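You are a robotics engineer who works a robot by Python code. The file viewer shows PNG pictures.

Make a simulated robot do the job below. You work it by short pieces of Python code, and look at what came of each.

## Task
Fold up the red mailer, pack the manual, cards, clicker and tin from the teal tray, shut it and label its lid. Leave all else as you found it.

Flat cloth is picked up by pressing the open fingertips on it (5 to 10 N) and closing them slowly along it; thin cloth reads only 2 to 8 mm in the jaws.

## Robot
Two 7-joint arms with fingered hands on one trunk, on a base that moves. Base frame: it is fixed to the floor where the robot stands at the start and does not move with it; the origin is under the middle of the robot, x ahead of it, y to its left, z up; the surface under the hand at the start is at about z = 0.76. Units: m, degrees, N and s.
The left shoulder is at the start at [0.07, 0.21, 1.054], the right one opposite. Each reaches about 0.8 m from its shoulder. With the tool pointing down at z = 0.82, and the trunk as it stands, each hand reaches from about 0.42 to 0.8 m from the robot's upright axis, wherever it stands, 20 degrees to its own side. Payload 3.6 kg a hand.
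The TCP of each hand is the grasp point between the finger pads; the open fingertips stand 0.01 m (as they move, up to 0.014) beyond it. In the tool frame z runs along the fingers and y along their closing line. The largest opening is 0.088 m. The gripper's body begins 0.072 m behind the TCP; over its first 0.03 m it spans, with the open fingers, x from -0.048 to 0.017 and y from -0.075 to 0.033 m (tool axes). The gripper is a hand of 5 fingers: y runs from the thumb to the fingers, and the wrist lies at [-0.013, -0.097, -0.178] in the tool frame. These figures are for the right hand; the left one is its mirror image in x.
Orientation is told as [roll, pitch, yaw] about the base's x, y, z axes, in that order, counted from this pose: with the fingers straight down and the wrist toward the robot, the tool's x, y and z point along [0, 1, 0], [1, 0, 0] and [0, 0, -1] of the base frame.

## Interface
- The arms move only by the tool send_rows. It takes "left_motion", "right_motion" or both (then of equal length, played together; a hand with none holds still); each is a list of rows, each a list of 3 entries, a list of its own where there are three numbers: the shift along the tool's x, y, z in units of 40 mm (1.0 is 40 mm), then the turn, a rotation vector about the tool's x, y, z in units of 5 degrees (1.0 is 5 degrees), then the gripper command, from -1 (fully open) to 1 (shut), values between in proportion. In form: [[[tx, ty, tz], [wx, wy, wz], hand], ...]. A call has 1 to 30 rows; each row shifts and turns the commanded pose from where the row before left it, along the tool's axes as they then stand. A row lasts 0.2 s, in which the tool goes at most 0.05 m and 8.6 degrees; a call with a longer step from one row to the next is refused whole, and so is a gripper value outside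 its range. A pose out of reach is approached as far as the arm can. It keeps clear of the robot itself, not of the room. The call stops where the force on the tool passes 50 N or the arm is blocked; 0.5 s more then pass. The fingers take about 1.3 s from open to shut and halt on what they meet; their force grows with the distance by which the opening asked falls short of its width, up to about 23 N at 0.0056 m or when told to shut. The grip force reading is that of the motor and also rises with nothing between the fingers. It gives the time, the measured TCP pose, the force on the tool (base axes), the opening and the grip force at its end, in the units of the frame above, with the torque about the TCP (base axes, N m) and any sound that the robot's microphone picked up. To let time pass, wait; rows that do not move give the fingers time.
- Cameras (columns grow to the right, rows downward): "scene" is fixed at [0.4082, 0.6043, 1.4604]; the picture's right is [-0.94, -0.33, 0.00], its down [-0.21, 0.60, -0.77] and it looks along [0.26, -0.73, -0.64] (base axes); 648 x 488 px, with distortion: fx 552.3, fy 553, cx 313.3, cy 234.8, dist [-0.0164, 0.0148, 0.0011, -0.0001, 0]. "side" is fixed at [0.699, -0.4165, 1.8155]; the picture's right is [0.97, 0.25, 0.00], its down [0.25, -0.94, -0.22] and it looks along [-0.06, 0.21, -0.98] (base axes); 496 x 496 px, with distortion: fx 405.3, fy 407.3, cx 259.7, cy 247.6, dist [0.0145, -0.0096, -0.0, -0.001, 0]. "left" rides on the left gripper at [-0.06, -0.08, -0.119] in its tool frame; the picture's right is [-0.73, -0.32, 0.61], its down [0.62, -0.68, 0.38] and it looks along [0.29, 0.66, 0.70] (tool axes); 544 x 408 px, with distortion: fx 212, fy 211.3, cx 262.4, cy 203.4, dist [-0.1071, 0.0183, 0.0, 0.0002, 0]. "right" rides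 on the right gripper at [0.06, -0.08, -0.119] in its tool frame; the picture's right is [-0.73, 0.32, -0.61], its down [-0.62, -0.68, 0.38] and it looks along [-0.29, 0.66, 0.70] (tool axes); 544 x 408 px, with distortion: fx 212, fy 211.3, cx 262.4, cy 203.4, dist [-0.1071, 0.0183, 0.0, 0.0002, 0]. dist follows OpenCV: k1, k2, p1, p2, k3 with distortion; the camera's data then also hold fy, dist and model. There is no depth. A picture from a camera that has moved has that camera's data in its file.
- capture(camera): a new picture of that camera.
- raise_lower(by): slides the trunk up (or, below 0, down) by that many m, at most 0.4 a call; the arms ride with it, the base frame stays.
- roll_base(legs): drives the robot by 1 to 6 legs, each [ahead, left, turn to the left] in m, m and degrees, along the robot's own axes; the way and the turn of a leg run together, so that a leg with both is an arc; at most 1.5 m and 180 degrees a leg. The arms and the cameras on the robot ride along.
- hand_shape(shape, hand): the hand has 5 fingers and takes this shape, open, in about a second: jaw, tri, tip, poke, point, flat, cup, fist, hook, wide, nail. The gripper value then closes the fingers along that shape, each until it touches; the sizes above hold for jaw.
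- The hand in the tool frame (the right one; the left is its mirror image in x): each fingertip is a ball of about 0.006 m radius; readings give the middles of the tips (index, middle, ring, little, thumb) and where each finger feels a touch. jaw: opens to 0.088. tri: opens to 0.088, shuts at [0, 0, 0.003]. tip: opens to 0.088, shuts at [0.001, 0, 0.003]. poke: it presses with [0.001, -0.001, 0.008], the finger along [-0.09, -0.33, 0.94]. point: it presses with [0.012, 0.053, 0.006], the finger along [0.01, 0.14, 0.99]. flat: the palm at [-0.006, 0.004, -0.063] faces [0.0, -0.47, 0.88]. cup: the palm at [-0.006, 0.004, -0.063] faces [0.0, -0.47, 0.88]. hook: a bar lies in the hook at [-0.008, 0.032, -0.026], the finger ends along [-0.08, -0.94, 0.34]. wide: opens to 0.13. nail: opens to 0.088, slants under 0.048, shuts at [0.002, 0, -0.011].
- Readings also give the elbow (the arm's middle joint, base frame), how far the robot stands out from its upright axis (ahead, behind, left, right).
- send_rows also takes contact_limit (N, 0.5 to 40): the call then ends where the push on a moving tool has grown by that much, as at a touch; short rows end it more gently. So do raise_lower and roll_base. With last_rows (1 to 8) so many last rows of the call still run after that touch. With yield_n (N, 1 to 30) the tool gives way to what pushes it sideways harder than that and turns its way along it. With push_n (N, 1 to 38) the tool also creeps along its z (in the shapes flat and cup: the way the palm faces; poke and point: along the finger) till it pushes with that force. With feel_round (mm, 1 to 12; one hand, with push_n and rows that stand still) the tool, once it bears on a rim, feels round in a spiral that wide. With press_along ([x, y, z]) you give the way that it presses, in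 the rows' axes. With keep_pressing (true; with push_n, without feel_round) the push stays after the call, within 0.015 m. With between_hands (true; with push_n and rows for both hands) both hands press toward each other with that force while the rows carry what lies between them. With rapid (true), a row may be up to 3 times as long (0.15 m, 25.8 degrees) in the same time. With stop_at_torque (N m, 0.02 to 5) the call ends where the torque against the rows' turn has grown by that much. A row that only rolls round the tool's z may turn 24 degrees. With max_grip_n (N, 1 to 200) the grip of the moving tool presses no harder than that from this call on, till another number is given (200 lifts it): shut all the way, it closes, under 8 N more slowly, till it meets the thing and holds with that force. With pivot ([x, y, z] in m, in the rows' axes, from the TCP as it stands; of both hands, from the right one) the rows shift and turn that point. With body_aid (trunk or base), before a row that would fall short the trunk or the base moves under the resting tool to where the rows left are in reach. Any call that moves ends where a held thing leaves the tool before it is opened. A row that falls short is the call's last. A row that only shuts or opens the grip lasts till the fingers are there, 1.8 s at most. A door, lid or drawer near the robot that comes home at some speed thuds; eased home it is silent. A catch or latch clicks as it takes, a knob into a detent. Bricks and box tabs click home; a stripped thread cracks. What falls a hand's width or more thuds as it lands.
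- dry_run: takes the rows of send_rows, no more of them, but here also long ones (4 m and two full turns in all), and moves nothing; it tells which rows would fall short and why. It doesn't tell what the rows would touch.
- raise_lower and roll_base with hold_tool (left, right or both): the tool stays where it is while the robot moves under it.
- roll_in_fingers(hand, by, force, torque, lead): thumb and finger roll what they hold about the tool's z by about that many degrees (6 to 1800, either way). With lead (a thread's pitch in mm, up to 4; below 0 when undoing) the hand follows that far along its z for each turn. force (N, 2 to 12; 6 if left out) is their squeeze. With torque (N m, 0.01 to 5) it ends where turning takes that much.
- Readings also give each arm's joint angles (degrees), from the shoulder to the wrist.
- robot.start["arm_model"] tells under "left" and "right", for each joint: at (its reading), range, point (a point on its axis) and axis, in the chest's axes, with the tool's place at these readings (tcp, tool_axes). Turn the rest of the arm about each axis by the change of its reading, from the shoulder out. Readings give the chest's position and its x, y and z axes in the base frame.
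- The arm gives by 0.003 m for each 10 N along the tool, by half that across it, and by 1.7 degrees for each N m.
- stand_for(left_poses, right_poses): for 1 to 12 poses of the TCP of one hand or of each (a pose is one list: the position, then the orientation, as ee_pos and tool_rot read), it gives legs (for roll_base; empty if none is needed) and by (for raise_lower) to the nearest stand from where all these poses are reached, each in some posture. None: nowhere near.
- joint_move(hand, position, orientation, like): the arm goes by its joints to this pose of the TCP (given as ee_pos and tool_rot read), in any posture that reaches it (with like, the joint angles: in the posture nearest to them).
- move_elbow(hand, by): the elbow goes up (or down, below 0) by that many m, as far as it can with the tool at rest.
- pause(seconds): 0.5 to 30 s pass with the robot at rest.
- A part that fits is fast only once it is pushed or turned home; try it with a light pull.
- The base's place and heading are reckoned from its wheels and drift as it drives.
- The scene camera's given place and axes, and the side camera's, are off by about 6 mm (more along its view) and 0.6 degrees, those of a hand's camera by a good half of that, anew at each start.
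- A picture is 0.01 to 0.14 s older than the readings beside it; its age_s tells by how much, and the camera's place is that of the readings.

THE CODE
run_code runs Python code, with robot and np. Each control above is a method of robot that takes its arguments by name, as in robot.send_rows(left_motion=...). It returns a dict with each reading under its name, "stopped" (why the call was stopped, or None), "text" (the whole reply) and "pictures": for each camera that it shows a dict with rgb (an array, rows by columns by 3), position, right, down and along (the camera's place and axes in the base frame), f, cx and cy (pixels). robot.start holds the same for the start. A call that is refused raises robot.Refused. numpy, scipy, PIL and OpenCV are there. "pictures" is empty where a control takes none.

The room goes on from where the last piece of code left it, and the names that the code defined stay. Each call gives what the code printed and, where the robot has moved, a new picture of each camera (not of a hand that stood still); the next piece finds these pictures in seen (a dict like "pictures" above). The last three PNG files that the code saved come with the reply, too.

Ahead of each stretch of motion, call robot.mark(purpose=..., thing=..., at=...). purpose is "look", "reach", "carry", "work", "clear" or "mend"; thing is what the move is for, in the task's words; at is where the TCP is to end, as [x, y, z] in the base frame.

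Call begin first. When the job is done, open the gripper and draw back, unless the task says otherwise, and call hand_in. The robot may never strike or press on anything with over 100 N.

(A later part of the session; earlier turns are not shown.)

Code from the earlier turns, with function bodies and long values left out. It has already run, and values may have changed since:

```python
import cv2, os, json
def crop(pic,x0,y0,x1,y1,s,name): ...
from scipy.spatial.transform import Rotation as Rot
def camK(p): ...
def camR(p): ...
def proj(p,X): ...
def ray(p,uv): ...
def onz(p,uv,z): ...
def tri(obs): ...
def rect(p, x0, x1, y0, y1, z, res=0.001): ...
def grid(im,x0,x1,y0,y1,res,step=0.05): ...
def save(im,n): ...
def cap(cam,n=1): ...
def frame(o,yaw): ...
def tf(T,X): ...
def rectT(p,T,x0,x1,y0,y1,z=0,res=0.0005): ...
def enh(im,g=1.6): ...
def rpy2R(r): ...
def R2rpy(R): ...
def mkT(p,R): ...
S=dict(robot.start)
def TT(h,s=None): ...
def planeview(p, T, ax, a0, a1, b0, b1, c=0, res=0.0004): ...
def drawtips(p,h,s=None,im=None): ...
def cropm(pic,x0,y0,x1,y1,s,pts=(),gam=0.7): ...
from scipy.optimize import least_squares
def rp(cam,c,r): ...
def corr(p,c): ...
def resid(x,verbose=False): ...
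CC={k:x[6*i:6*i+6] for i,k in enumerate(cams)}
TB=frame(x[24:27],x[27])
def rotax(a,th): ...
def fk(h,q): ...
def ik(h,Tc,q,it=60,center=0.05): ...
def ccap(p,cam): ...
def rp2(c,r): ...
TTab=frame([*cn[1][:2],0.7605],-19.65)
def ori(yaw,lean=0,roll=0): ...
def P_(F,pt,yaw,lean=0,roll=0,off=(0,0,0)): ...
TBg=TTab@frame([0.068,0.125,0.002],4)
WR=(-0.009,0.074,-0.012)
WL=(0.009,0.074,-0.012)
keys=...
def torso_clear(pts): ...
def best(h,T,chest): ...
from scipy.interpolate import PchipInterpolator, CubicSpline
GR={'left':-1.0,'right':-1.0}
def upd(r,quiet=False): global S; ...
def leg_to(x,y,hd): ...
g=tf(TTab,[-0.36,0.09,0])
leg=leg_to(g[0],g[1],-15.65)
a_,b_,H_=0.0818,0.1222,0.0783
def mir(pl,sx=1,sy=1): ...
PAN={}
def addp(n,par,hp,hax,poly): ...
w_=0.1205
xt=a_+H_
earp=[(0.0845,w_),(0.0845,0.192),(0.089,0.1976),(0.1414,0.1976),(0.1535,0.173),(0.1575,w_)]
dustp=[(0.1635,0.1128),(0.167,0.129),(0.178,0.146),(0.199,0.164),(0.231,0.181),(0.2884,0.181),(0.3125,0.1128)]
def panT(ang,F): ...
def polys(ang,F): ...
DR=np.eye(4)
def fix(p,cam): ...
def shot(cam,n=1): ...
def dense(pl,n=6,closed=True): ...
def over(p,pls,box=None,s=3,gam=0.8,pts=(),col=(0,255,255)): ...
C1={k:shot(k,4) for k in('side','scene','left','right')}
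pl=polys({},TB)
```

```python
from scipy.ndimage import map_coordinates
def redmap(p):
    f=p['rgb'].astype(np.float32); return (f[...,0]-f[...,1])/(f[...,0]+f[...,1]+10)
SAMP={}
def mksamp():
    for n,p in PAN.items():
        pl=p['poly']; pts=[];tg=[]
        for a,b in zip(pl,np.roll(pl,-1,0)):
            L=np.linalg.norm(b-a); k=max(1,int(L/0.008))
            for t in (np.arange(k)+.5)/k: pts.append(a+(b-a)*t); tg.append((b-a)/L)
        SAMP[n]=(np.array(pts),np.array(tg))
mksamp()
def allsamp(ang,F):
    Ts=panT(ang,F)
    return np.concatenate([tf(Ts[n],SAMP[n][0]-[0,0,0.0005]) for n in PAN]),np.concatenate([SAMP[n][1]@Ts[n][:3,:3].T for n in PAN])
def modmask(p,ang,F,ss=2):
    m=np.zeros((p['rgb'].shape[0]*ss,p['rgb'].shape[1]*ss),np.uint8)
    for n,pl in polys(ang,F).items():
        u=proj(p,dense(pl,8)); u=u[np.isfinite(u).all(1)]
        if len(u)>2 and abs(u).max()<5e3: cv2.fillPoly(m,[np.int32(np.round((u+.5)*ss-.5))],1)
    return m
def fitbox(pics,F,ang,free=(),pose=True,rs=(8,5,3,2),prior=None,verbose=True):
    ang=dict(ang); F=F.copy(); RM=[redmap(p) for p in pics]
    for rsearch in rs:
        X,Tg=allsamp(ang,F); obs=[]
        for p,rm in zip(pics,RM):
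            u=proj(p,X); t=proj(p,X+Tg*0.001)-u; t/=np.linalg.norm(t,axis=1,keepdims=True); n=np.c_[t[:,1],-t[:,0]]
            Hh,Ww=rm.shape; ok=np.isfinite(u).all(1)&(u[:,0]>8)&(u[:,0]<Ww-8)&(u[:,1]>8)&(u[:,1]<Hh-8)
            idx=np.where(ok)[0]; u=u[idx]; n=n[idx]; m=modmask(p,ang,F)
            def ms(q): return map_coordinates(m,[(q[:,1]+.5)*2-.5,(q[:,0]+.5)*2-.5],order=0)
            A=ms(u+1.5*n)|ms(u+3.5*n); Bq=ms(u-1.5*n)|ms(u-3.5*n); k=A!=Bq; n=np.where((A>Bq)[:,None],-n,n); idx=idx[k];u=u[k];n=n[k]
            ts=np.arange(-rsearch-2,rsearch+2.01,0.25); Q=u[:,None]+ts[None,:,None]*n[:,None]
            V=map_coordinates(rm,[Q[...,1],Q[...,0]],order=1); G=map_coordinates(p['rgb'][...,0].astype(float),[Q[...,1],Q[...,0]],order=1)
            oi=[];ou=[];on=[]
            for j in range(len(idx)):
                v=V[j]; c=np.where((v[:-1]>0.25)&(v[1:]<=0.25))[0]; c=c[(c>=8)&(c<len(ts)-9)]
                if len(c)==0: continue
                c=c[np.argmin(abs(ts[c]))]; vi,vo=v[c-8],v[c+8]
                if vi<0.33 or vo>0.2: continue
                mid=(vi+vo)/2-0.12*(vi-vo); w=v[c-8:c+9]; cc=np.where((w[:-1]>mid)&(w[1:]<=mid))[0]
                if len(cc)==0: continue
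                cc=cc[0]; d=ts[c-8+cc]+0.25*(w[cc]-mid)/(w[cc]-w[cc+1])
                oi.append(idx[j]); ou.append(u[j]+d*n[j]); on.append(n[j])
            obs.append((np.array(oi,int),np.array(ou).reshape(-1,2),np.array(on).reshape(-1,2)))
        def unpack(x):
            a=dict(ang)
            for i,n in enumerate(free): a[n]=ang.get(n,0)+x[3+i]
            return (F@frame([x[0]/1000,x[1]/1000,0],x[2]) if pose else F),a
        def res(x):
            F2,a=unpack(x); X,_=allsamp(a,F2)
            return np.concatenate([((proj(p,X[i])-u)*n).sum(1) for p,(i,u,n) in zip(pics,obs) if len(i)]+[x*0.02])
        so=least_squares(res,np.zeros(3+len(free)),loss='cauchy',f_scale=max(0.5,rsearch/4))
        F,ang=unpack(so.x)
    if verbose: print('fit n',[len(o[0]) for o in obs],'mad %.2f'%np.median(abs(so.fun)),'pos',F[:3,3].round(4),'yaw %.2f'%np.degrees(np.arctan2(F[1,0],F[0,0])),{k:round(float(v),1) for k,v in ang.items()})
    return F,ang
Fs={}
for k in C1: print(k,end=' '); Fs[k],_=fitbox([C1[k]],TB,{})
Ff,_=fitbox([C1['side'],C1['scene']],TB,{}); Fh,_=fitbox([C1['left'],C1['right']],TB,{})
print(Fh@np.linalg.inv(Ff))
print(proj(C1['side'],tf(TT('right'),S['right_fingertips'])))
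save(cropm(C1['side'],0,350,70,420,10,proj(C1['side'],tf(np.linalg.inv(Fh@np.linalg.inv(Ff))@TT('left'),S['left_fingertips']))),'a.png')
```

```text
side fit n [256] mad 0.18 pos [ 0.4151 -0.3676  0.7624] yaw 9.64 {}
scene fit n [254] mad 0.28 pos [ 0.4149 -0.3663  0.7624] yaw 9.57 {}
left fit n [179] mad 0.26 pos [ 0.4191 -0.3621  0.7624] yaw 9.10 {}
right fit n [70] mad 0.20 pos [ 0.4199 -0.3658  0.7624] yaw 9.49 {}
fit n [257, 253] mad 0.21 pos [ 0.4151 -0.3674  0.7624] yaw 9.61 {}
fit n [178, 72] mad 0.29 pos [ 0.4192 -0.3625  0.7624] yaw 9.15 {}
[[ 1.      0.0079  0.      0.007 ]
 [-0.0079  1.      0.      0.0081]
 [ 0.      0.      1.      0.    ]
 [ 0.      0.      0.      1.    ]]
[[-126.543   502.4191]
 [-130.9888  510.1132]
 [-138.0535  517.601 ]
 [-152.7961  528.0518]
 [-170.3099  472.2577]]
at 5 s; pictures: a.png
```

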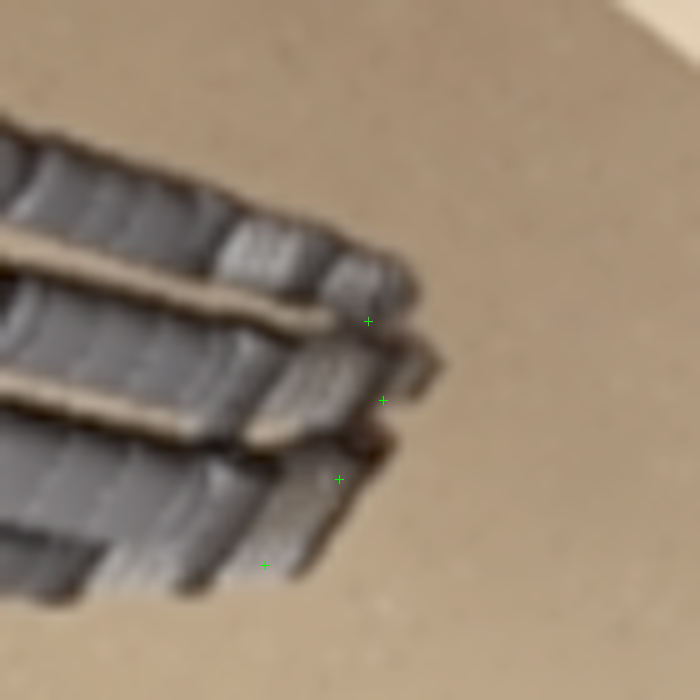

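```python
from scipy.spatial.transform import Slerp
def seglen(A,B,v,w): return max(np.linalg.norm(A[:3,3]-B[:3,3])/v,np.degrees(Rot.from_matrix(A[:3,:3].T@B[:3,:3]).magnitude())/w,1e-3)
def path(T0,wps,v=0.18,w=36,g0=None,gs=None,n=None,ease=0.35):
    Ts=[T0]+list(wps); k=len(wps)
    vs=np.broadcast_to(v,k); ws=np.broadcast_to(w,k)
    s=np.r_[0,np.cumsum([seglen(a,b,vv,ww) for a,b,vv,ww in zip(Ts[:-1],Ts[1:],vs,ws)])]
    pos=PchipInterpolator(s,[T[:3,3] for T in Ts]); sl=Slerp(s,Rot.from_matrix([T[:3,:3] for T in Ts]))
    e=min(ease,s[-1]/2); tot=s[-1]+e
    n=n or max(1,int(np.ceil(tot/0.2)))
    t=np.arange(1,n+1)/n*tot
    u=np.where(t<e,t*t/(2*e),np.where(t>tot-e,s[-1]-(tot-t)**2/(2*e),t-e/2)); u=np.clip(u,0,s[-1])
    out=[mkT(p,R) for p,R in zip(pos(u),sl(u).as_matrix())]
    g=None if gs is None else list(np.interp(u,s,[g0]+list(gs)))
    return out,g
def torows(T0,Ts,g):
    rows=[]; A=T0
    for i,B in enumerate(Ts):
        D=np.linalg.inv(A)@B
        rows.append([[float(x) for x in D[:3,3]/0.04],[float(x) for x in np.degrees(Rot.from_matrix(D[:3,:3]).as_rotvec())/5],float(g[i] if np.ndim(g) else g)]); A=B
    return rows
def plan(h,wps,v=0.18,w=36,gs=None,n=None,T0=None,ease=0.35):
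    T0=TT(h) if T0 is None else T0
    for sc in (1,0.9,0.8,0.7,0.6,0.5):
        Ts,g=path(T0,wps,np.array(v)*sc,np.array(w)*sc,GR[h],gs,n,ease)
        rows=torows(T0,Ts,GR[h] if g is None else g)
        if n or (max(np.linalg.norm(r[0]) for r in rows)<1.23 and max(np.linalg.norm(r[1]) for r in rows)<1.7): break
    return rows
def still(h,n,g=None): return [[[0,0,0],[0,0,0],GR[h] if g is None else g] for i in range(n)]
def mk(L=None,R=None):
    d={}
    if L and R:
        n=max(len(L),len(R)); L=L+still('left',n-len(L),L[-1][2]); R=R+still('right',n-len(R),R[-1][2])
    if L: d['left_motion']=L
    if R: d['right_motion']=R
    return d
def dry(L=None,R=None):
    r=robot.dry_run(**mk(L,R)); print('DRY',len(L or []),len(R or []),r['text']); return r
def send(L=None,R=None,quiet=False,**kw):
    r=robot.send_rows(**mk(L,R),**kw)
    if L: GR['left']=L[-1][2]
    if R: GR['right']=R[-1][2]
    upd(r,True)
    if not quiet: rep([h for h,m in(('left',L),('right',R)) if m],r)
    return r
def rep(hs,r):
    print('t',S['t'],'stopped',r['stopped'])
    for l in r['text'].split('\n'):
        if any(l.startswith(h) for h in('left_','right_')):
            if any(l.startswith(h) for h in hs) and not any(w in l for w in('fingertips:','_shape','elbow')): print('  ',l)
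            elif '_force' in l and 'grasp' not in l: print('  ',l)
        elif not any(w in l for w in('chest','stands out','trunk travel','robot x','t: ')): print('  ',l)
DR=frame([0,0,0],0); DR=frame([0.4182,-0.3637,0],9.3)@np.linalg.inv(frame([0.4151,-0.3674,0],9.61))
TTab0=TTab.copy(); TB0t=TB.copy(); TTab=DR@TTab0; FB=DR@TB0t; TBg=TTab@frame([0.068,0.125,0.002],4)
robot.mark(purpose='reach',thing='red mailer',at=[0.39,-0.23,0.76])
r=upd(robot.hand_shape(shape='wide',hand='left'),True); r=upd(robot.hand_shape(shape='wide',hand='right'),True)
print(r['text'])
```

```text
t: 7.0
left_ee_pos: [0.351, -0.5712, 1.1852]
left_tool_rot: [0.1, 0.1, -16.3]
left_force: [0.0, 0.4, 0.9]
left_torque: [0.0, 0.01, -0.02]
left_width: 0.1297
left_grasp_force: 0.3
left_shape: wide
left_fingertips: [[-0.0049, 0.0697, -0.0123], [0.0089, 0.0712, -0.0114], [0.023, 0.0706, -0.0144], [0.039, 0.0659, -0.0333], [0.0, -0.0706, -0.0128]]
left_joint angles: [120.7, 1.7, -97.2, 71.6, 86.3, -81.0, 70.6]
left_elbow: [0.2095, -0.2399, 1.3263]
right_ee_pos: [0.0651, -0.8504, 1.02]
right_tool_rot: [0.1, 0.2, -16.4]
right_force: [0.8, -0.3, 0.1]
right_torque: [-0.01, -0.01, 0.01]
right_width: 0.129
right_grasp_force: 0.0
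right_shape: wide
right_fingertips: [[0.0054, 0.0694, -0.0119], [-0.0086, 0.0696, -0.01], [-0.0232, 0.0669, -0.0107], [-0.0383, 0.0617, -0.0278], [-0.0025, -0.0697, -0.0119]]
right_joint angles: [2.6, 146.3, -43.1, 129.4, 36.7, 5.0, 90.9]
right_elbow: [-0.2009, -0.7322, 1.4178]
trunk travel left (down, up): [-0.71, 0.23]
robot x, y, heading: [-0.1637, -0.3308, -16.3]
stands out: [0.645, 0.267, 0.267, 0.494]
chest position: [-0.1636, -0.333, 1.1743]
chest axes: [[0.9596, -0.2812, -0.0023], [0.2813, 0.9596, 0.0016], [0.0017, -0.0022, 1.0]]
at 7 s; pictures: scene, right, left, side
```

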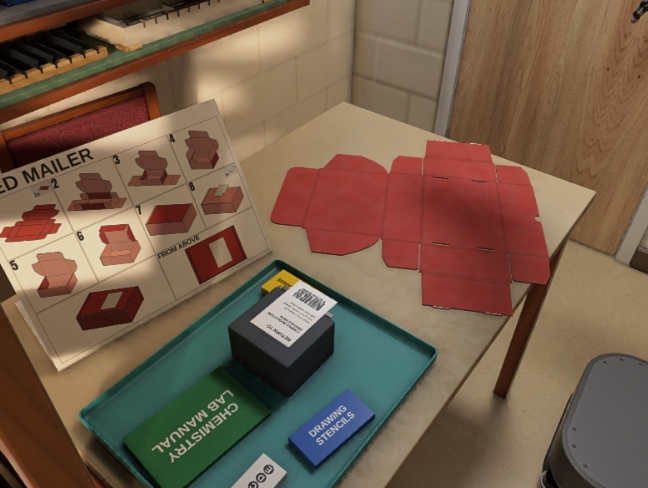

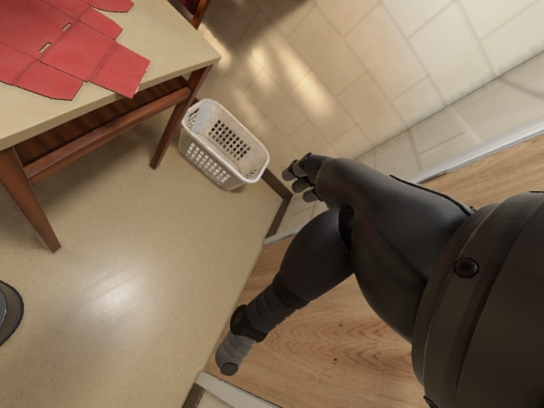

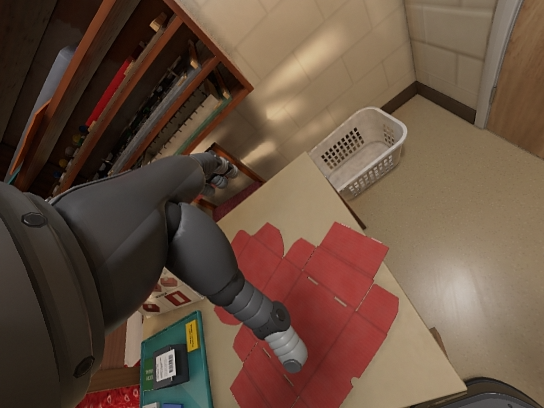

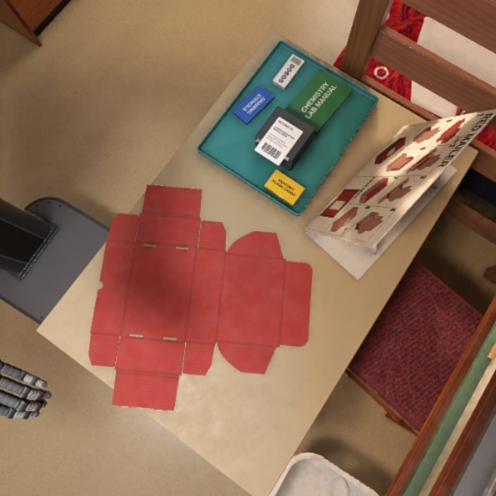

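```python
HOLD=[-0.008,0.148]
Lr=plan('left',[P_(FB,[HOLD[0]-0.01,HOLD[1]-0.02,0.12],-80),P_(FB,[*HOLD,0.012],-90)],v=[0.22,0.15])
d=dry(Lr)
print(d.keys())
```

```text
DRY 18 0 every row is in reach
left fingertips at the last pose, as now bent (base frame): [[0.392, -0.287, 0.787], [0.406, -0.286, 0.786], [0.419, -0.284, 0.789], [0.434, -0.276, 0.808], [0.374, -0.148, 0.788]]
dict_keys(['stopped', 'text', 'every row is in reach', 'left fingertips at the last pose, as now bent (base frame)', 'pictures'])
at 7 s; pictures: scene, side
```

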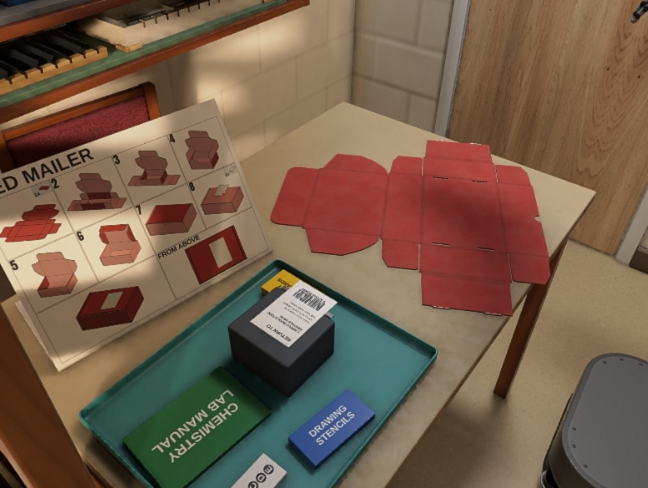

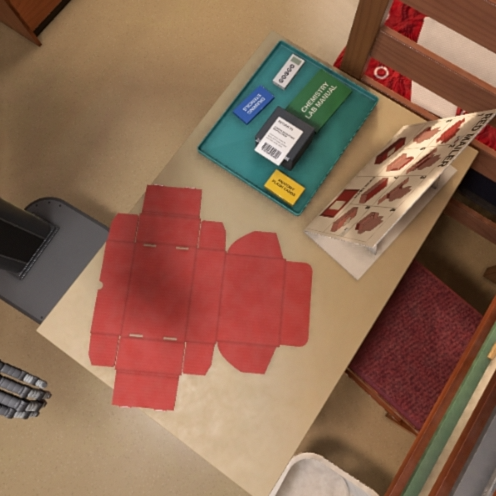

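```python
WR=np.array([-0.0086,0.070,-0.011]); WL=np.array([0.0089,0.071,-0.0114])
Rr=plan('right',[P_(TBg,[-0.19,-0.12,0.07],60,25,0,WR)],n=len(Lr))
d=dry(Lr,Rr)
if 'every row is in reach' in d['text']:
    robot.mark(purpose='reach',thing='red mailer',at=[float(x) for x in tf(FB,[*HOLD,0.012])])
    r=send(Lr,Rr)
    C2={k:shot(k,3) for k in('side','scene','left','right')}
    for k in C2: print(k,end=' '); fitbox([C2[k]],FB,{})
```

```text
DRY 18 18 right hand would fall short: row 8, 10 (row 8: joint 4 at its end (1 is at the shoulder); short by 0.01 m and 1.0 degrees; another posture of the arm reaches the last pose; with body_aid the robot looks for a place from which the rows are in reach)
left fingertips at the last pose, as now bent (base frame): [[0.392, -0.287, 0.787], [0.406, -0.286, 0.786], [0.419, -0.284, 0.789], [0.434, -0.276, 0.808], [0.374, -0.148, 0.788]]
right fingertips at the last pose, as now bent (base frame): [[0.026, -0.498, 0.834], [0.036, -0.507, 0.832], [0.045, -0.518, 0.833], [0.047, -0.537, 0.846], [-0.059, -0.591, 0.775]]
at 7 s; pictures: scene, side
```

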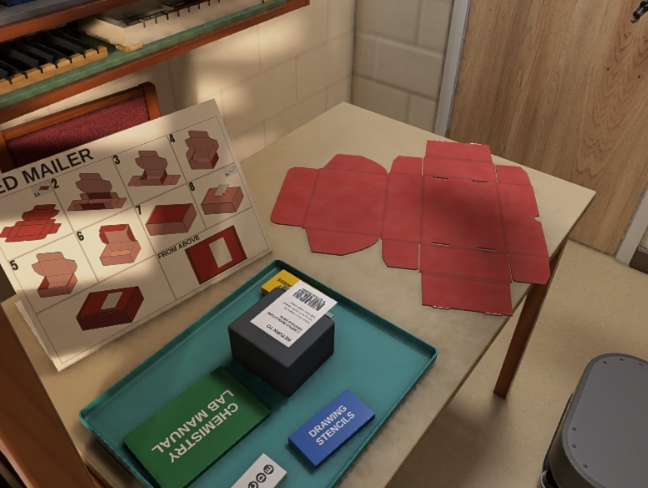

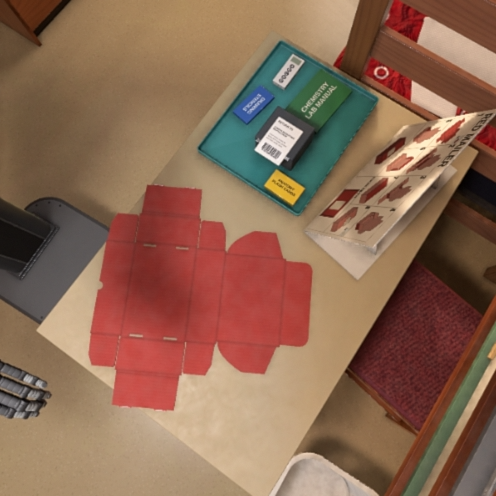

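```python
MCP=np.array([[0.008,0.027,-0.058],[-0.009,0.030,-0.060],[-0.024,0.027,-0.059],[-0.039,0.022,-0.058]])
LEN=[0.0635,0.067,0.063,0.050]
TIPS={'wide':np.array([[0.005,0.0697,-0.012],[-0.0088,0.0705,-0.0107],[-0.023,0.069,-0.012],[-0.0385,0.064,-0.030],[-0.001,-0.070,-0.0123]]),
 'jaw':np.array([[0.005,0.049,0.002],[-0.009,0.05,0.003],[-0.023,0.05,0],[-0.036,0.048,-0.016],[0,-0.05,0.001]]),
 'shut':np.array([[0.005,0.006,0.003],[-0.009,0.006,0.003],[-0.023,0.006,0],[-0.036,0.008,-0.01],[0,-0.007,0.003]])}
def tips_w(wd):
    y=wd/2+0.006
    return np.array([[np.interp(y,[0.006,0.05,0.07],[TIPS[k][i][j] for k in('shut','jaw','wide')]) for j in range(3)] for i in range(5)])
def handsph(h,tips):
    C=[];Rr=[];Nm=[]
    def capz(a,b,ra,rb,n,nm):
        for t in np.linspace(0,1,n): C.append(np.array(a)*(1-t)+np.array(b)*t); Rr.append(ra*(1-t)+rb*t); Nm.append(nm)
    for i,nm in enumerate(('index','middle','ring','little')):
        d=tips[i]-MCP[i]; L=np.linalg.norm(d); Lf=max(LEN[i],L); bul=np.sqrt(max((Lf/2)**2-(L/2)**2,0))
        nrm=np.array([0,d[2],-d[1]])/np.linalg.norm(d[1:]); pip=MCP[i]+d*0.5+nrm*bul
        capz(MCP[i],pip,0.008,0.007,6,nm+'P'); capz(pip,tips[i],0.007,0.006,7,nm)
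        capz(MCP[i]+[0,-0.004,-0.003],[MCP[i][0]*0.7-0.004,-0.028,-0.09],0.011,0.015,7,'palm')
    cmc=np.array([0,-0.026,-0.078]); d=tips[4]-cmc; L=np.linalg.norm(d); bul=np.sqrt(max(0.0425**2-(L/2)**2,0))*0.6
    m=cmc+d*0.42+np.array([0,-d[2],d[1]])/L*bul
    capz(cmc,m,0.014,0.009,6,'thumbP'); capz(m,tips[4],0.008,0.0063,9,'thumb')
    for a in np.radians(np.arange(0,360,30)):
        C.append(np.array([-0.013,-0.048,-0.113])+0.022*(np.cos(a)*np.array([1,0,0])+np.sin(a)*np.array([0,0.797,-0.604]))); Rr.append(0.013); Nm.append('ring0')
    capz([-0.013,-0.072,-0.145],[-0.013,-0.097,-0.178],0.034,0.048,3,'wrist')
    capz([0.0635,-0.088,-0.127],[0.04,-0.075,-0.13],0.02,0.008,3,'cam')
    C=np.array(C); 
    if h=='left': C=C*[-1,1,1]
    return C,np.array(Rr),np.array(Nm)
def pdist2(q,pl):
    a=pl[:,:2]; b=np.roll(a,-1,0); ab=b-a; t=np.clip(((q[:,None]-a)*ab).sum(-1)/(ab*ab).sum(-1),0,1)
    d=np.linalg.norm(q[:,None]-(a+t[...,None]*ab),axis=-1).min(1)
    cr=((a[:,1]>q[:,None,1])!=(b[:,1]>q[:,None,1]))&(q[:,None,0]<a[:,0]+(q[:,None,1]-a[:,1])*ab[:,0]/np.where(ab[:,1]==0,1e-9,ab[:,1]))
    return np.where(cr.sum(1)%2==1,0,d)
def pclear(Ts,n,C,Rr):
    q=(C-Ts[n][:3,3])@Ts[n][:3,:3]
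    return np.hypot(pdist2(q[:,:2],PAN[n]['poly']),q[:,2]+0.001)-0.001-Rr
def tabclear(C,Rr):
    q=(C-TTab[:3,3])@TTab[:3,:3]; d=np.maximum(np.abs(q-[0.348,0.535,-0.38])-[0.348,0.535,0.38],0); return np.linalg.norm(d,axis=1)-Rr
def check(h,T,tips,ang,F,thr=0.008,skip=()):
    C,Rr,Nm=handsph(h,tips); C=tf(T,C); Ts=panT(ang,F); out={}
    for n in PAN:
        if n in skip: continue
        d=pclear(Ts,n,C,Rr); i=d.argmin()
        if d[i]<thr: out[n]=(str(Nm[i]),round(d[i]*1000))
    d=tabclear(C,Rr); i=d.argmin()
    if d[i]<thr: out['table']=(str(Nm[i]),round(d[i]*1000))
    return out
def desc(n):
    out=[n]
    for m,p in PAN.items():
        if p['par'] in out: out.append(m)
    return out
def pushang(h,T,tips,ang,F,n,pans=None,amax=200):
    C,Rr,Nm=handsph(h,tips); C=tf(T,C); a=dict(ang); pans=pans or desc(n); who=None
    while a.get(n,0)<amax:
        Ts=panT(a,F); ds={m:pclear(Ts,m,C,Rr) for m in pans}; m=min(ds,key=lambda k:ds[k].min())
        if ds[m].min()>0: break
        who=(m,str(Nm[ds[m].argmin()])); a[n]=a.get(n,0)+1
    return a,who
def simulate(h,Tl,tips,ang,F,n,pans=None,every=1,sub=3,thr=0.008):
    prev=Tl[0]
    for i,T in enumerate(Tl):
        who=None
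        for t in (np.arange(sub)+1)/sub:
            Ti=mkT(prev[:3,3]*(1-t)+T[:3,3]*t,Slerp([0,1],Rot.from_matrix([prev[:3,:3],T[:3,:3]]))(t).as_matrix())
            ang,w=pushang(h,Ti,tips,ang,F,n,pans); who=w or who
        prev=T
        if i%every==0 or i==len(Tl)-1: print(i,n,ang.get(n,0),who,check(h,T,tips,ang,F,thr))
    return ang
def fwarc(F,th,r=0.056,Y=0.0,yaw=55,lean=0):
    t=np.radians(th); o=0.008
    return P_(F,[-a_-r*np.cos(t)-o*np.sin(t),Y,r*np.sin(t)-o*np.cos(t)],yaw,lean,0,WR)
FW=[P_(TBg,[-0.185,-0.06,-0.02],60,40,0,WR),P_(TBg,[-0.135,-0.01,-0.018],60,40,0,WR)]+[fwarc(TBg,th,0.056,-0.01,yw,ln) for th,yw,ln in((20,60,36),(45,58,28),(70,55,20),(90,52,14),(105,50,10),(120,50,5))]
simulate('right',FW,TIPS['wide'],{},TBg,'front')
Lh=P_(TBg,[*HOLD,-0.006],-90)
for a in(100,115,125,130): print(a,check('left',Lh,TIPS['wide'],{'front':a},TBg,skip=('base','outL','topL','inL')),check('left',Lh,TIPS['wide'],{'back':a},TBg,skip=('base','outL','topL','inL')))
def longrows(h,Ts,T0=None): return torows(TT(h) if T0 is None else T0,Ts,GR[h])
pre=[P_(TBg,[-0.02,-0.33,0.09],25,10,0,WR),P_(TBg,[-0.19,-0.14,0.03],60,30,0,WR)]
Rr=plan('right',pre,n=len(Lr)); dry(Lr,Rr)
dry(None,longrows('right',pre+FW));
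```

```text
0 front 0 None {'front': ('little', 4)}
1 front 6 ('front', 'middleP') {'front': ('middleP', 0)}
2 front 43 ('front', 'little') {'front': ('little', 1)}
3 front 68 ('front', 'little') {'front': ('little', 0)}
4 front 89 ('front', 'little') {'front': ('little', 1)}
5 front 103 ('front', 'little') {'front': ('little', 1)}
6 front 114 ('front', 'ring') {'front': ('ring', 1)}
7 front 127 ('front', 'ring') {'front': ('ring', 1)}
100 {'table': ('middle', 1)} {'table': ('middle', 1)}
115 {'table': ('middle', 1)} {'dustL': ('ring0', -3), 'table': ('middle', 1)}
125 {'table': ('middle', 1)} {'back': ('palm', 1), 'lid': ('palm', 8), 'ebL': ('palm', -3), 'dustL': ('ring0', -11), 'table': ('middle', 1)}
130 {'front': ('palm', 5), 'efL': ('palm', 5), 'table': ('middle', 1)} {'back': ('palm', -2), 'lid': ('littleP', 5), 'ebL': ('palm', -9), 'dustL': ('ring0', -8), 'table': ('middle', 1)}
DRY 18 18 every row is in reach
left fingertips at the last pose, as now bent (base frame): [[0.392, -0.287, 0.787], [0.406, -0.286, 0.786], [0.419, -0.284, 0.789], [0.434, -0.276, 0.808], [0.374, -0.148, 0.788]]
right fingertips at the last pose, as now bent (base frame): [[0.021, -0.517, 0.794], [0.031, -0.527, 0.792], [0.04, -0.538, 0.793], [0.041, -0.557, 0.805], [-0.06, -0.606, 0.724]]
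DRY 0 10 every row is in reach
right fingertips at the last pose, as now bent (base frame): [[0.183, -0.426, 0.817], [0.191, -0.437, 0.815], [0.198, -0.449, 0.816], [0.201, -0.465, 0.832], [0.072, -0.509, 0.805]]
at 7 s; pictures: scene, side
```

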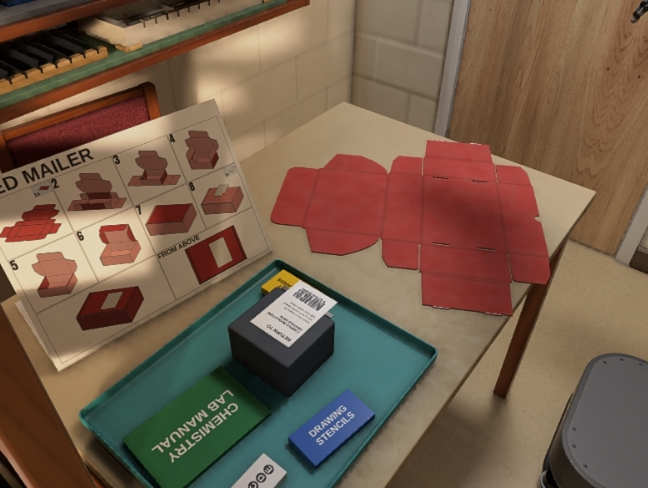

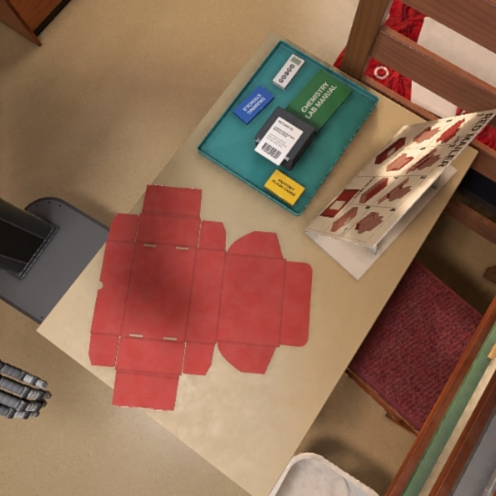

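```python
def rows2T(T0,rows):
    out=[];T=T0
    for t,w,g in rows:
        T=T@mkT(np.array(t)*0.04,Rot.from_rotvec(np.radians(np.array(w)*5)).as_matrix()); out.append(T)
    return out
def chkrows(h,rows,ang,F,tips=None,thr=0.008,skip=(),T0=None):
    bad=0
    for i,T in enumerate(rows2T(TT(h) if T0 is None else T0,rows)):
        tp=tips if tips is not None else tips_w((1-rows[i][2])/2*(0.13 if S[h+'_shape']=='wide' else 0.088))
        c=check(h,T,tp,ang,F,thr,skip)
        if c: print('  chk',h,i,c); bad+=1
    return bad
HOLD=[-0.013,0.152]
Lr=plan('left',[P_(FB,[HOLD[0]-0.01,HOLD[1]-0.02,0.12],-80),P_(FB,[*HOLD,0.012],-90)],v=[0.22,0.15])
pre=[P_(TBg,[-0.04,-0.33,0.10],25,10,0,WR),P_(TBg,[-0.2,-0.13,0.02],60,33,0,WR)]
Rr=plan('right',pre,n=len(Lr)); d=dry(Lr,Rr)
b=chkrows('right',Rr,{},FB,thr=0.015)+chkrows('right',Rr[-1:],{},TBg,thr=0.012,T0=rows2T(TT('right'),Rr)[-2])
if 'every row is in reach' in d['text'] and not b:
    robot.mark(purpose='reach',thing='red mailer',at=[float(x) for x in tf(FB,[*HOLD,0.012])])
    r=send(Lr,Rr)
    C2={k:shot(k,3) for k in('side','scene','left','right')}
    for k in C2: print(k,end=' '); fitbox([C2[k]],FB,{})
```

```text
DRY 18 18 every row is in reach
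left fingertips at the last pose, as now bent (base frame): [[0.386, -0.284, 0.787], [0.4, -0.283, 0.786], [0.414, -0.281, 0.789], [0.429, -0.273, 0.808], [0.368, -0.144, 0.788]]
right fingertips at the last pose, as now bent (base frame): [[0.014, -0.505, 0.784], [0.024, -0.514, 0.782], [0.033, -0.525, 0.782], [0.034, -0.545, 0.794], [-0.065, -0.591, 0.708]]
t 12.6 stopped None
   left_ee_pos: [0.3799, -0.2118, 0.7752]
   left_tool_rot: [-0.1, 0.1, -80.4]
   left_force: [0.2, -0.3, 0.1]
   left_torque: [0.02, -0.04, 0.0]
   left_width: 0.1297
   left_grasp_force: 0.1
   left_joint angles: [75.0, 59.9, -110.6, 88.4, 121.5, -29.8, -61.8]
   right_ee_pos: [-0.0197, -0.5445, 0.7359]
   right_tool_rot: [-0.1, -33.0, 44.2]
   right_force: [0.0, -0.2, -0.5]
   right_torque: [0.01, 0.01, -0.01]
   right_width: 0.1298
   right_grasp_force: 0.0
   right_joint angles: [29.4, 73.3, -113.9, 116.5, -121.0, -36.8, 147.6]
   left joints allow a turn about the tool's z of: [100.0, -10.0]
   right joints allow a turn about the tool's z of: [150.0, -50.0]
side fit n [242] mad 0.18 pos [ 0.4183 -0.364   0.7624] yaw 9.32 {}
scene fit n [228] mad 0.30 pos [ 0.418  -0.3626  0.7624] yaw 9.24 {}
left fit n [161] mad 0.27 pos [ 0.4225 -0.3663  0.7624] yaw 9.38 {}
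right fit n [84] mad 0.15 pos [ 0.5183 -0.2458  0.7624] yaw 5.79 {}
at 13 s; pictures: scene, right, left, side
```

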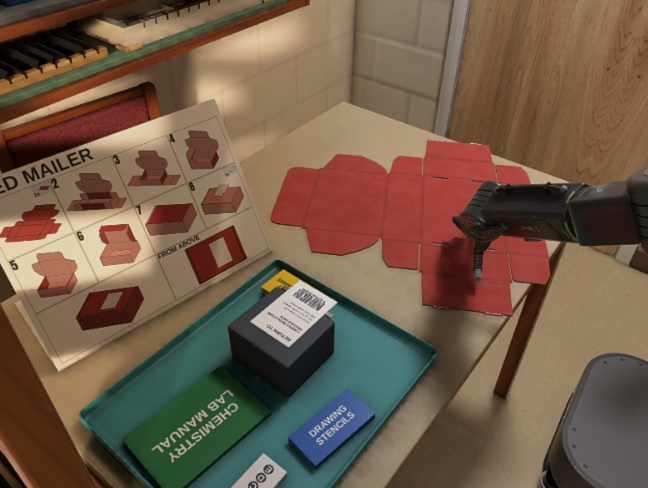

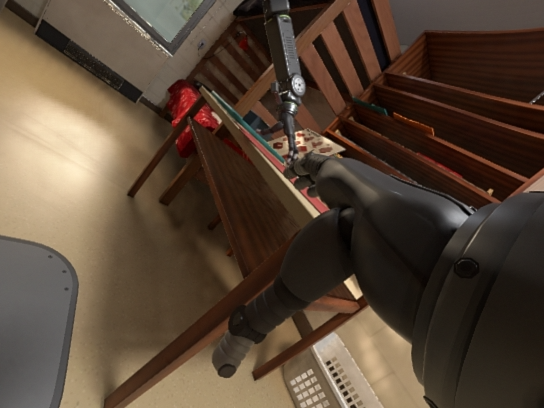

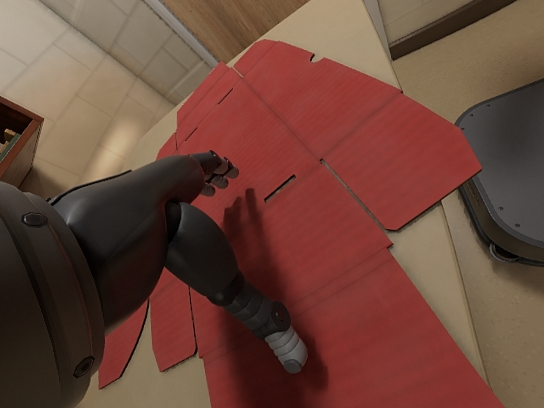

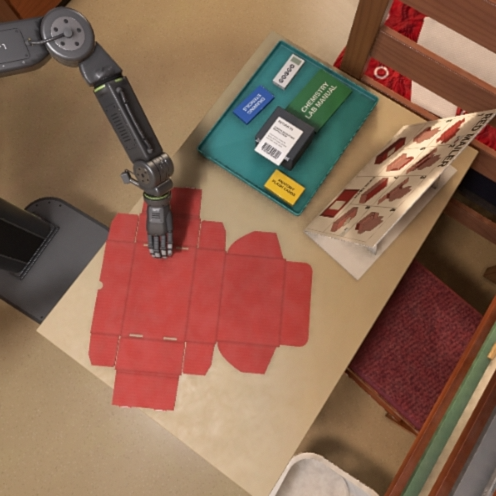

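```python
tw=tf(TT('left'),S['left_fingertips'])
a=cropm(C2['side'],135,205,185,265,12,proj(C2['side'],tw)); b=cropm(C2['scene'],445,225,505,285,12,proj(C2['scene'],tw),gam=0.5)
save(np.hstack([a,b]),'a.png')
save(over(C2['left'],polys({},FB),box=(0,0,544,408),s=2.4),'b.png')
tabtop=[tf(TTab,[[0,0,0],[0.696,0,0],[0.696,1.069,0],[0,1.069,0]])]
save(over(C2['right'],tabtop+[tf(TTab,[[0,0,0],[0,0.3,0]])],box=(170,60,400,360),s=4),'c.png')
```

```text
at 13 s; pictures: a.png, b.png, c.png
```

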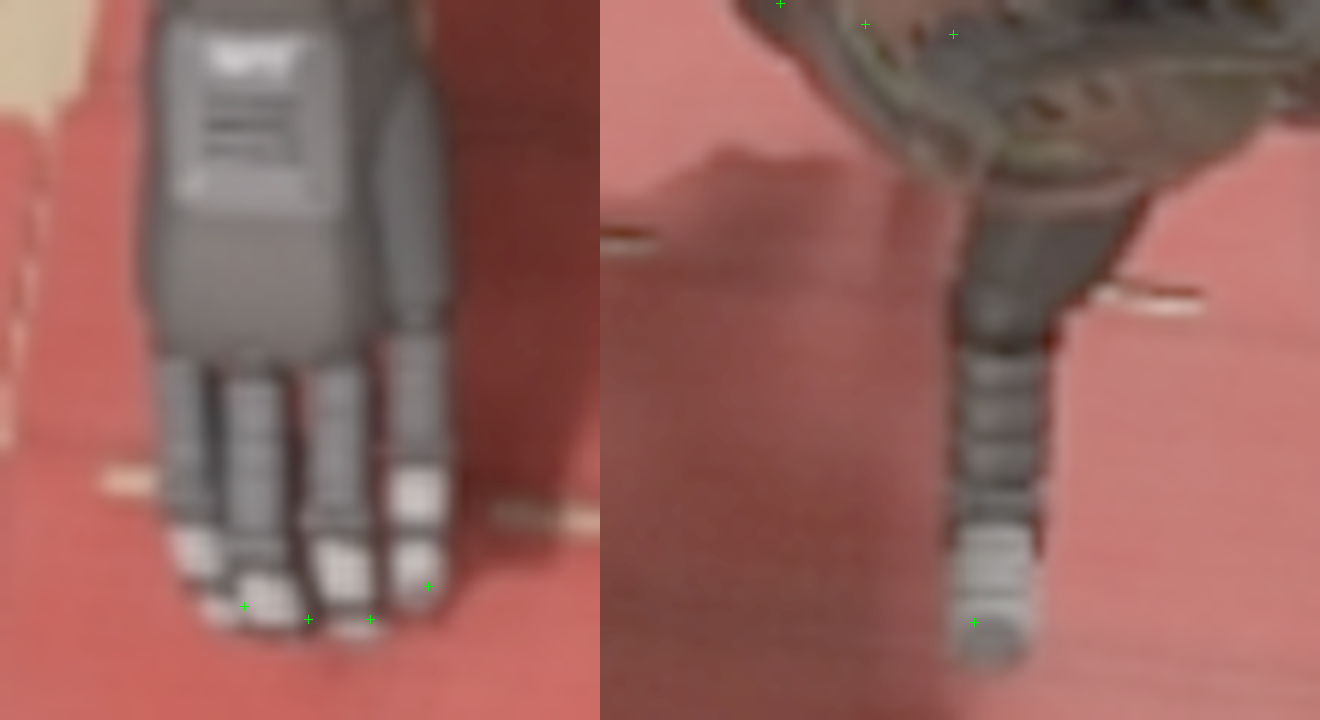

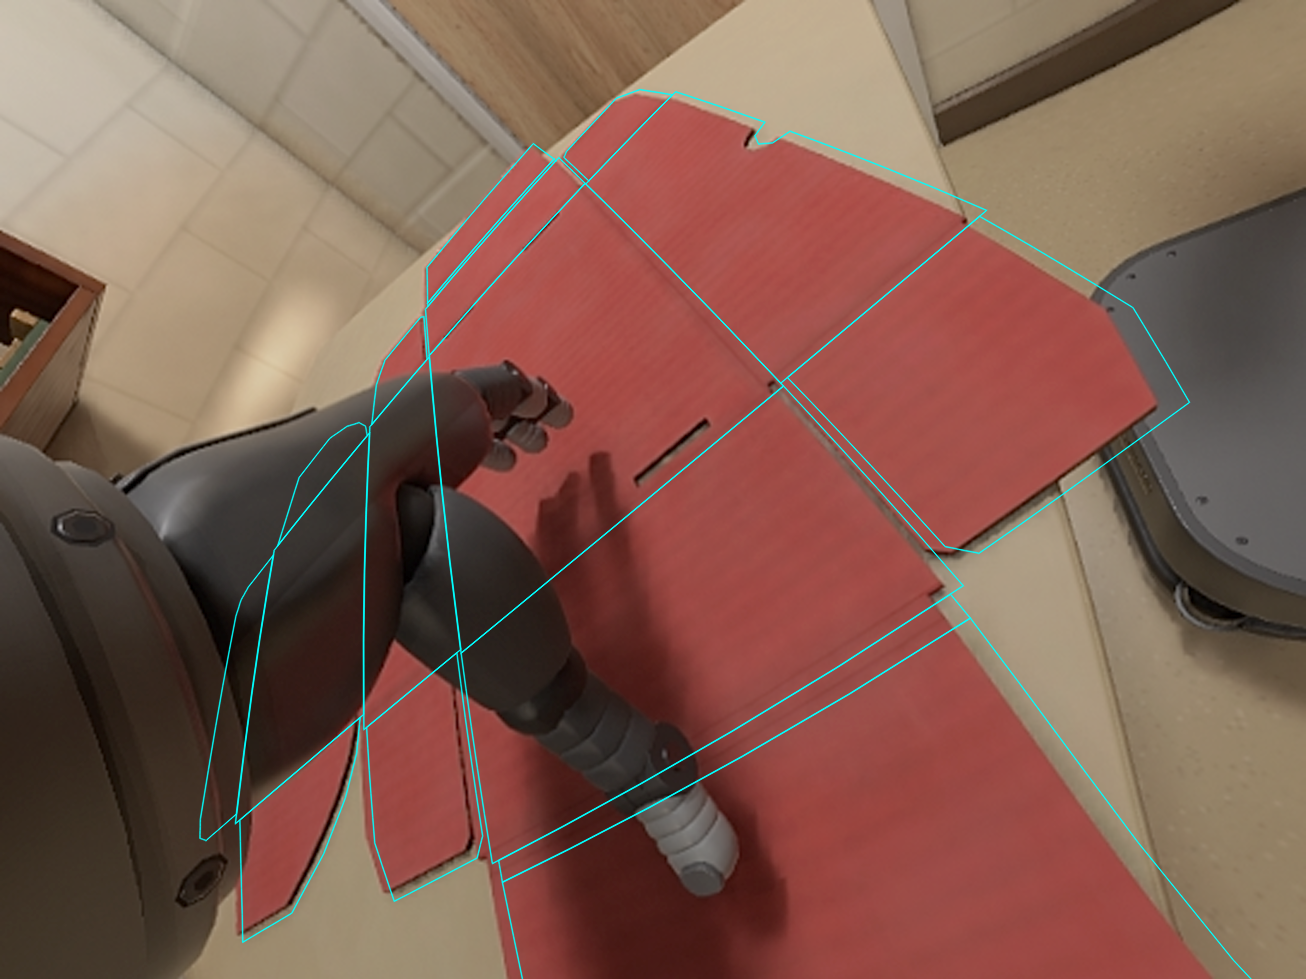

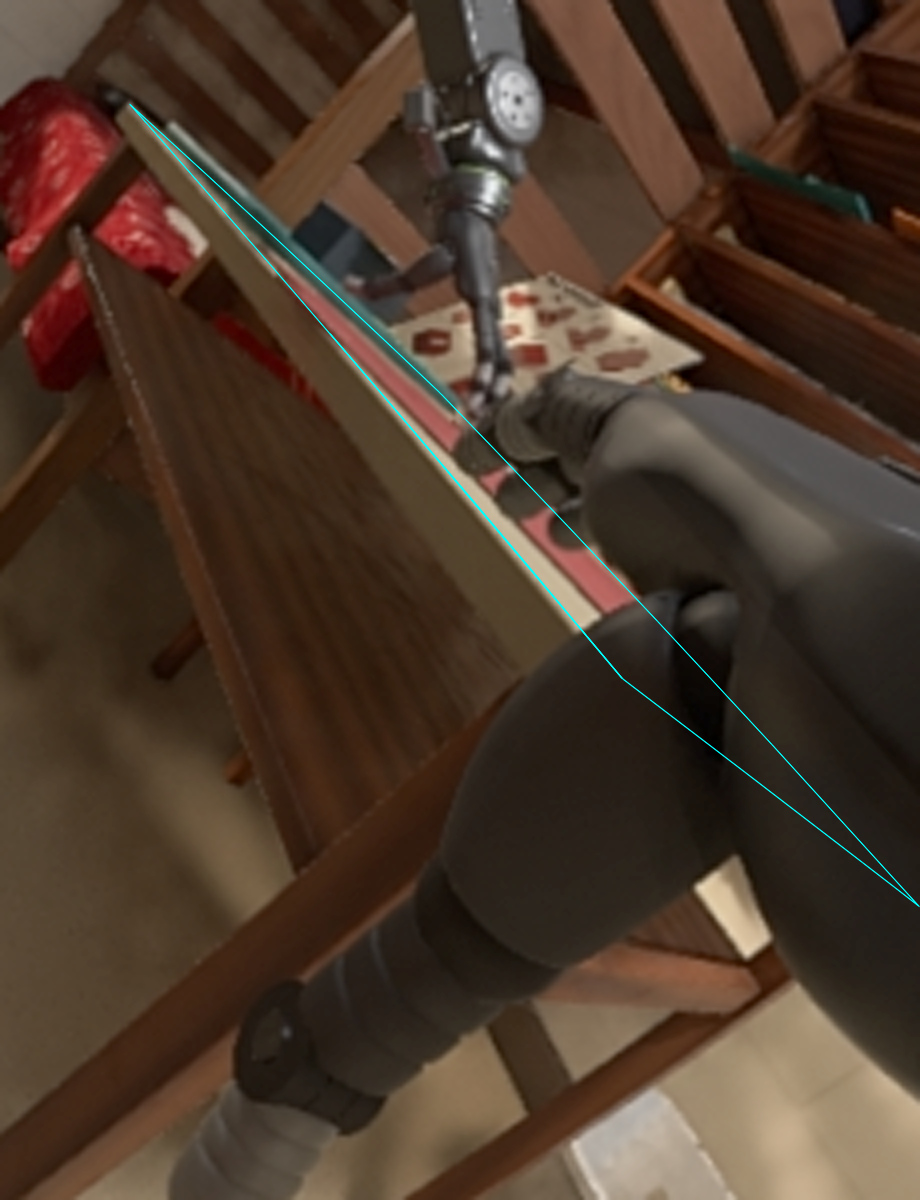

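```python
DR=frame([0.4215,-0.3655,0],9.38)@np.linalg.inv(frame([0.4151,-0.3674,0],9.61))
TTab=DR@TTab0; FB=DR@TB0t; TBg=TTab@frame([0.068,0.125,0.002],4)
robot.mark(purpose='reach',thing='red mailer',at=[float(x) for x in tf(FB,[*HOLD,-0.006])])
r=send(plan('left',[P_(FB,[*HOLD,-0.012],-90)],v=0.03,ease=0.1),contact_limit=4)
print(S['left_fingertips'])
zc=(np.linalg.inv(FB)@TT('left'))[2,3]; print('contact z in box frame',zc)
rel=np.linalg.inv(FB)@TT('left')
Lr=still('left',3)+plan('left',[TBg@rel],v=0.08,w=15)+still('left',2)
d=dry(Lr)
```

```text
t 14.3 stopped stopped in row 5 (left hand): the force on the tool changed by as much as was asked; the commanded pose now lies on the row's line, as far along as the tool got
   left_ee_pos: [0.3823, -0.2187, 0.7582]
   left_tool_rot: [0.0, -0.1, -80.5]
   left_force: [0.2, -1.0, 0.2]
   left_torque: [-0.06, -0.04, 0.01]
   left_width: 0.1299
   left_grasp_force: 0.0
   left_touch: [-, [0.0071, 0.0738, -0.0059], -, -, -]
   left_joint angles: [71.2, 57.6, -108.4, 85.1, 122.8, -29.1, -64.5]
   right_force: [-0.6, -0.1, -0.5]
   left joints allow a turn about the tool's z of: [90.0, -10.0]
   stopped in row 5 (left hand): the force on the tool changed by as much as was asked; the commanded pose now lies on the row's line, as far along as the tool got
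[[-0.0049, 0.0697, -0.0123], [0.0086, 0.072, -0.0123], [0.023, 0.0706, -0.0144], [0.039, 0.0659, -0.0333], [0.0, -0.0706, -0.0128]]
contact z in box frame -0.004244296838160522
DRY 16 0 every row is in reach
left fingertips at the last pose, as now bent (base frame): [[0.26, -0.362, 0.769], [0.272, -0.368, 0.769], [0.286, -0.371, 0.771], [0.303, -0.37, 0.79], [0.303, -0.228, 0.77]]
at 14 s; pictures: scene, left, side
```

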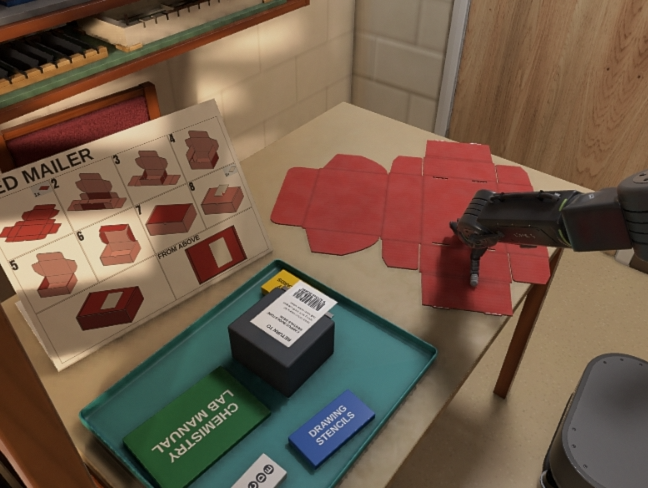

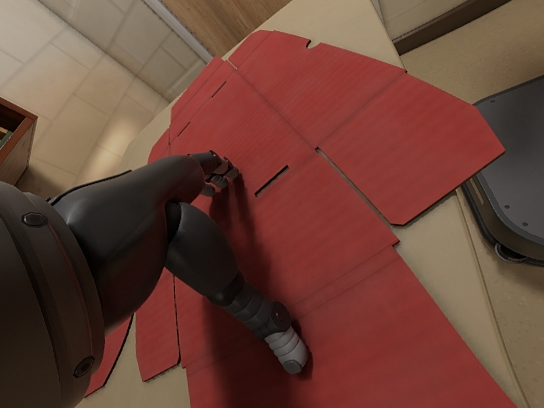

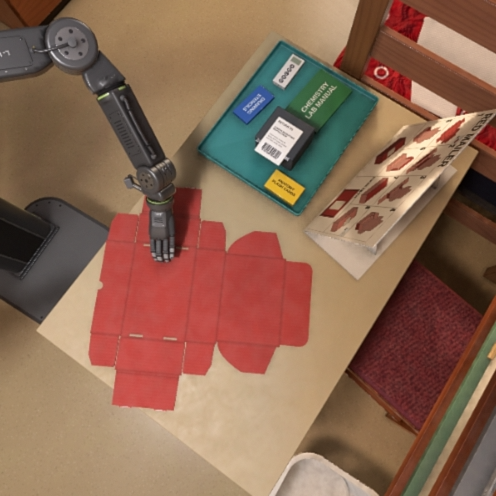

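```python
robot.mark(purpose='carry',thing='red mailer',at=[float(x) for x in (TBg@rel)[:3,3]])
r=send(Lr,push_n=9,keep_pressing=True)
print(S['left_fingertips'])
Fe=TT('left')@np.linalg.inv(rel); Fe=frame([Fe[0,3],Fe[1,3],0.7624],np.degrees(np.arctan2(Fe[1,0],Fe[0,0]))); print(Fe[:3,3],TBg[:3,3])
C={k:shot(k,2) for k in('side','scene','left')}
FB,_=fitbox([C['side'],C['scene']],Fe,{},rs=(14,10,6,3,2)); fitbox([C['left']],FB,{})
print((np.linalg.inv(TTab)@FB)[:3,3])
save(over(C['side'],polys({},FB),s=None),'a.png')
```

```text
t 18.0 stopped None
   left_ee_pos: [0.2849, -0.2967, 0.7574]
   left_tool_rot: [0.2, -0.8, -105.3]
   left_force: [3.1, 2.5, 9.0]
   left_mean force: [3.65, 1.66, 9.48]
   left_still pressing with: 9
   left_torque: [-0.47, 0.06, 0.22]
   left_width: 0.1297
   left_grasp_force: 0.1
   left_touch: [-, [0.0082, 0.074, -0.0052], -, -, [-0.0005, -0.0705, -0.0078]]
   left_joint angles: [70.7, 52.3, -109.6, 97.9, 112.2, -32.6, -66.3]
   right_force: [0.6, 0.0, -0.2]
   left joints allow a turn about the tool's z of: [150.0, -10.0]
[[-0.0049, 0.0697, -0.0123], [0.009, 0.0694, -0.0108], [0.023, 0.0706, -0.0144], [0.039, 0.0659, -0.0333], [0.0, -0.0706, -0.0128]]
[ 0.2587 -0.4467  0.7624] [ 0.2566 -0.4463  0.7625]
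fit n [11, 16] mad 0.48 pos [ 0.2648 -0.3973  0.7624] yaw -21.42 {}
fit n [6] mad 0.02 pos [ 0.2718 -0.3506  0.7624] yaw -23.48 {}
[0.059  0.1739 0.0019]
at 18 s; pictures: scene, left, side, a.png
```

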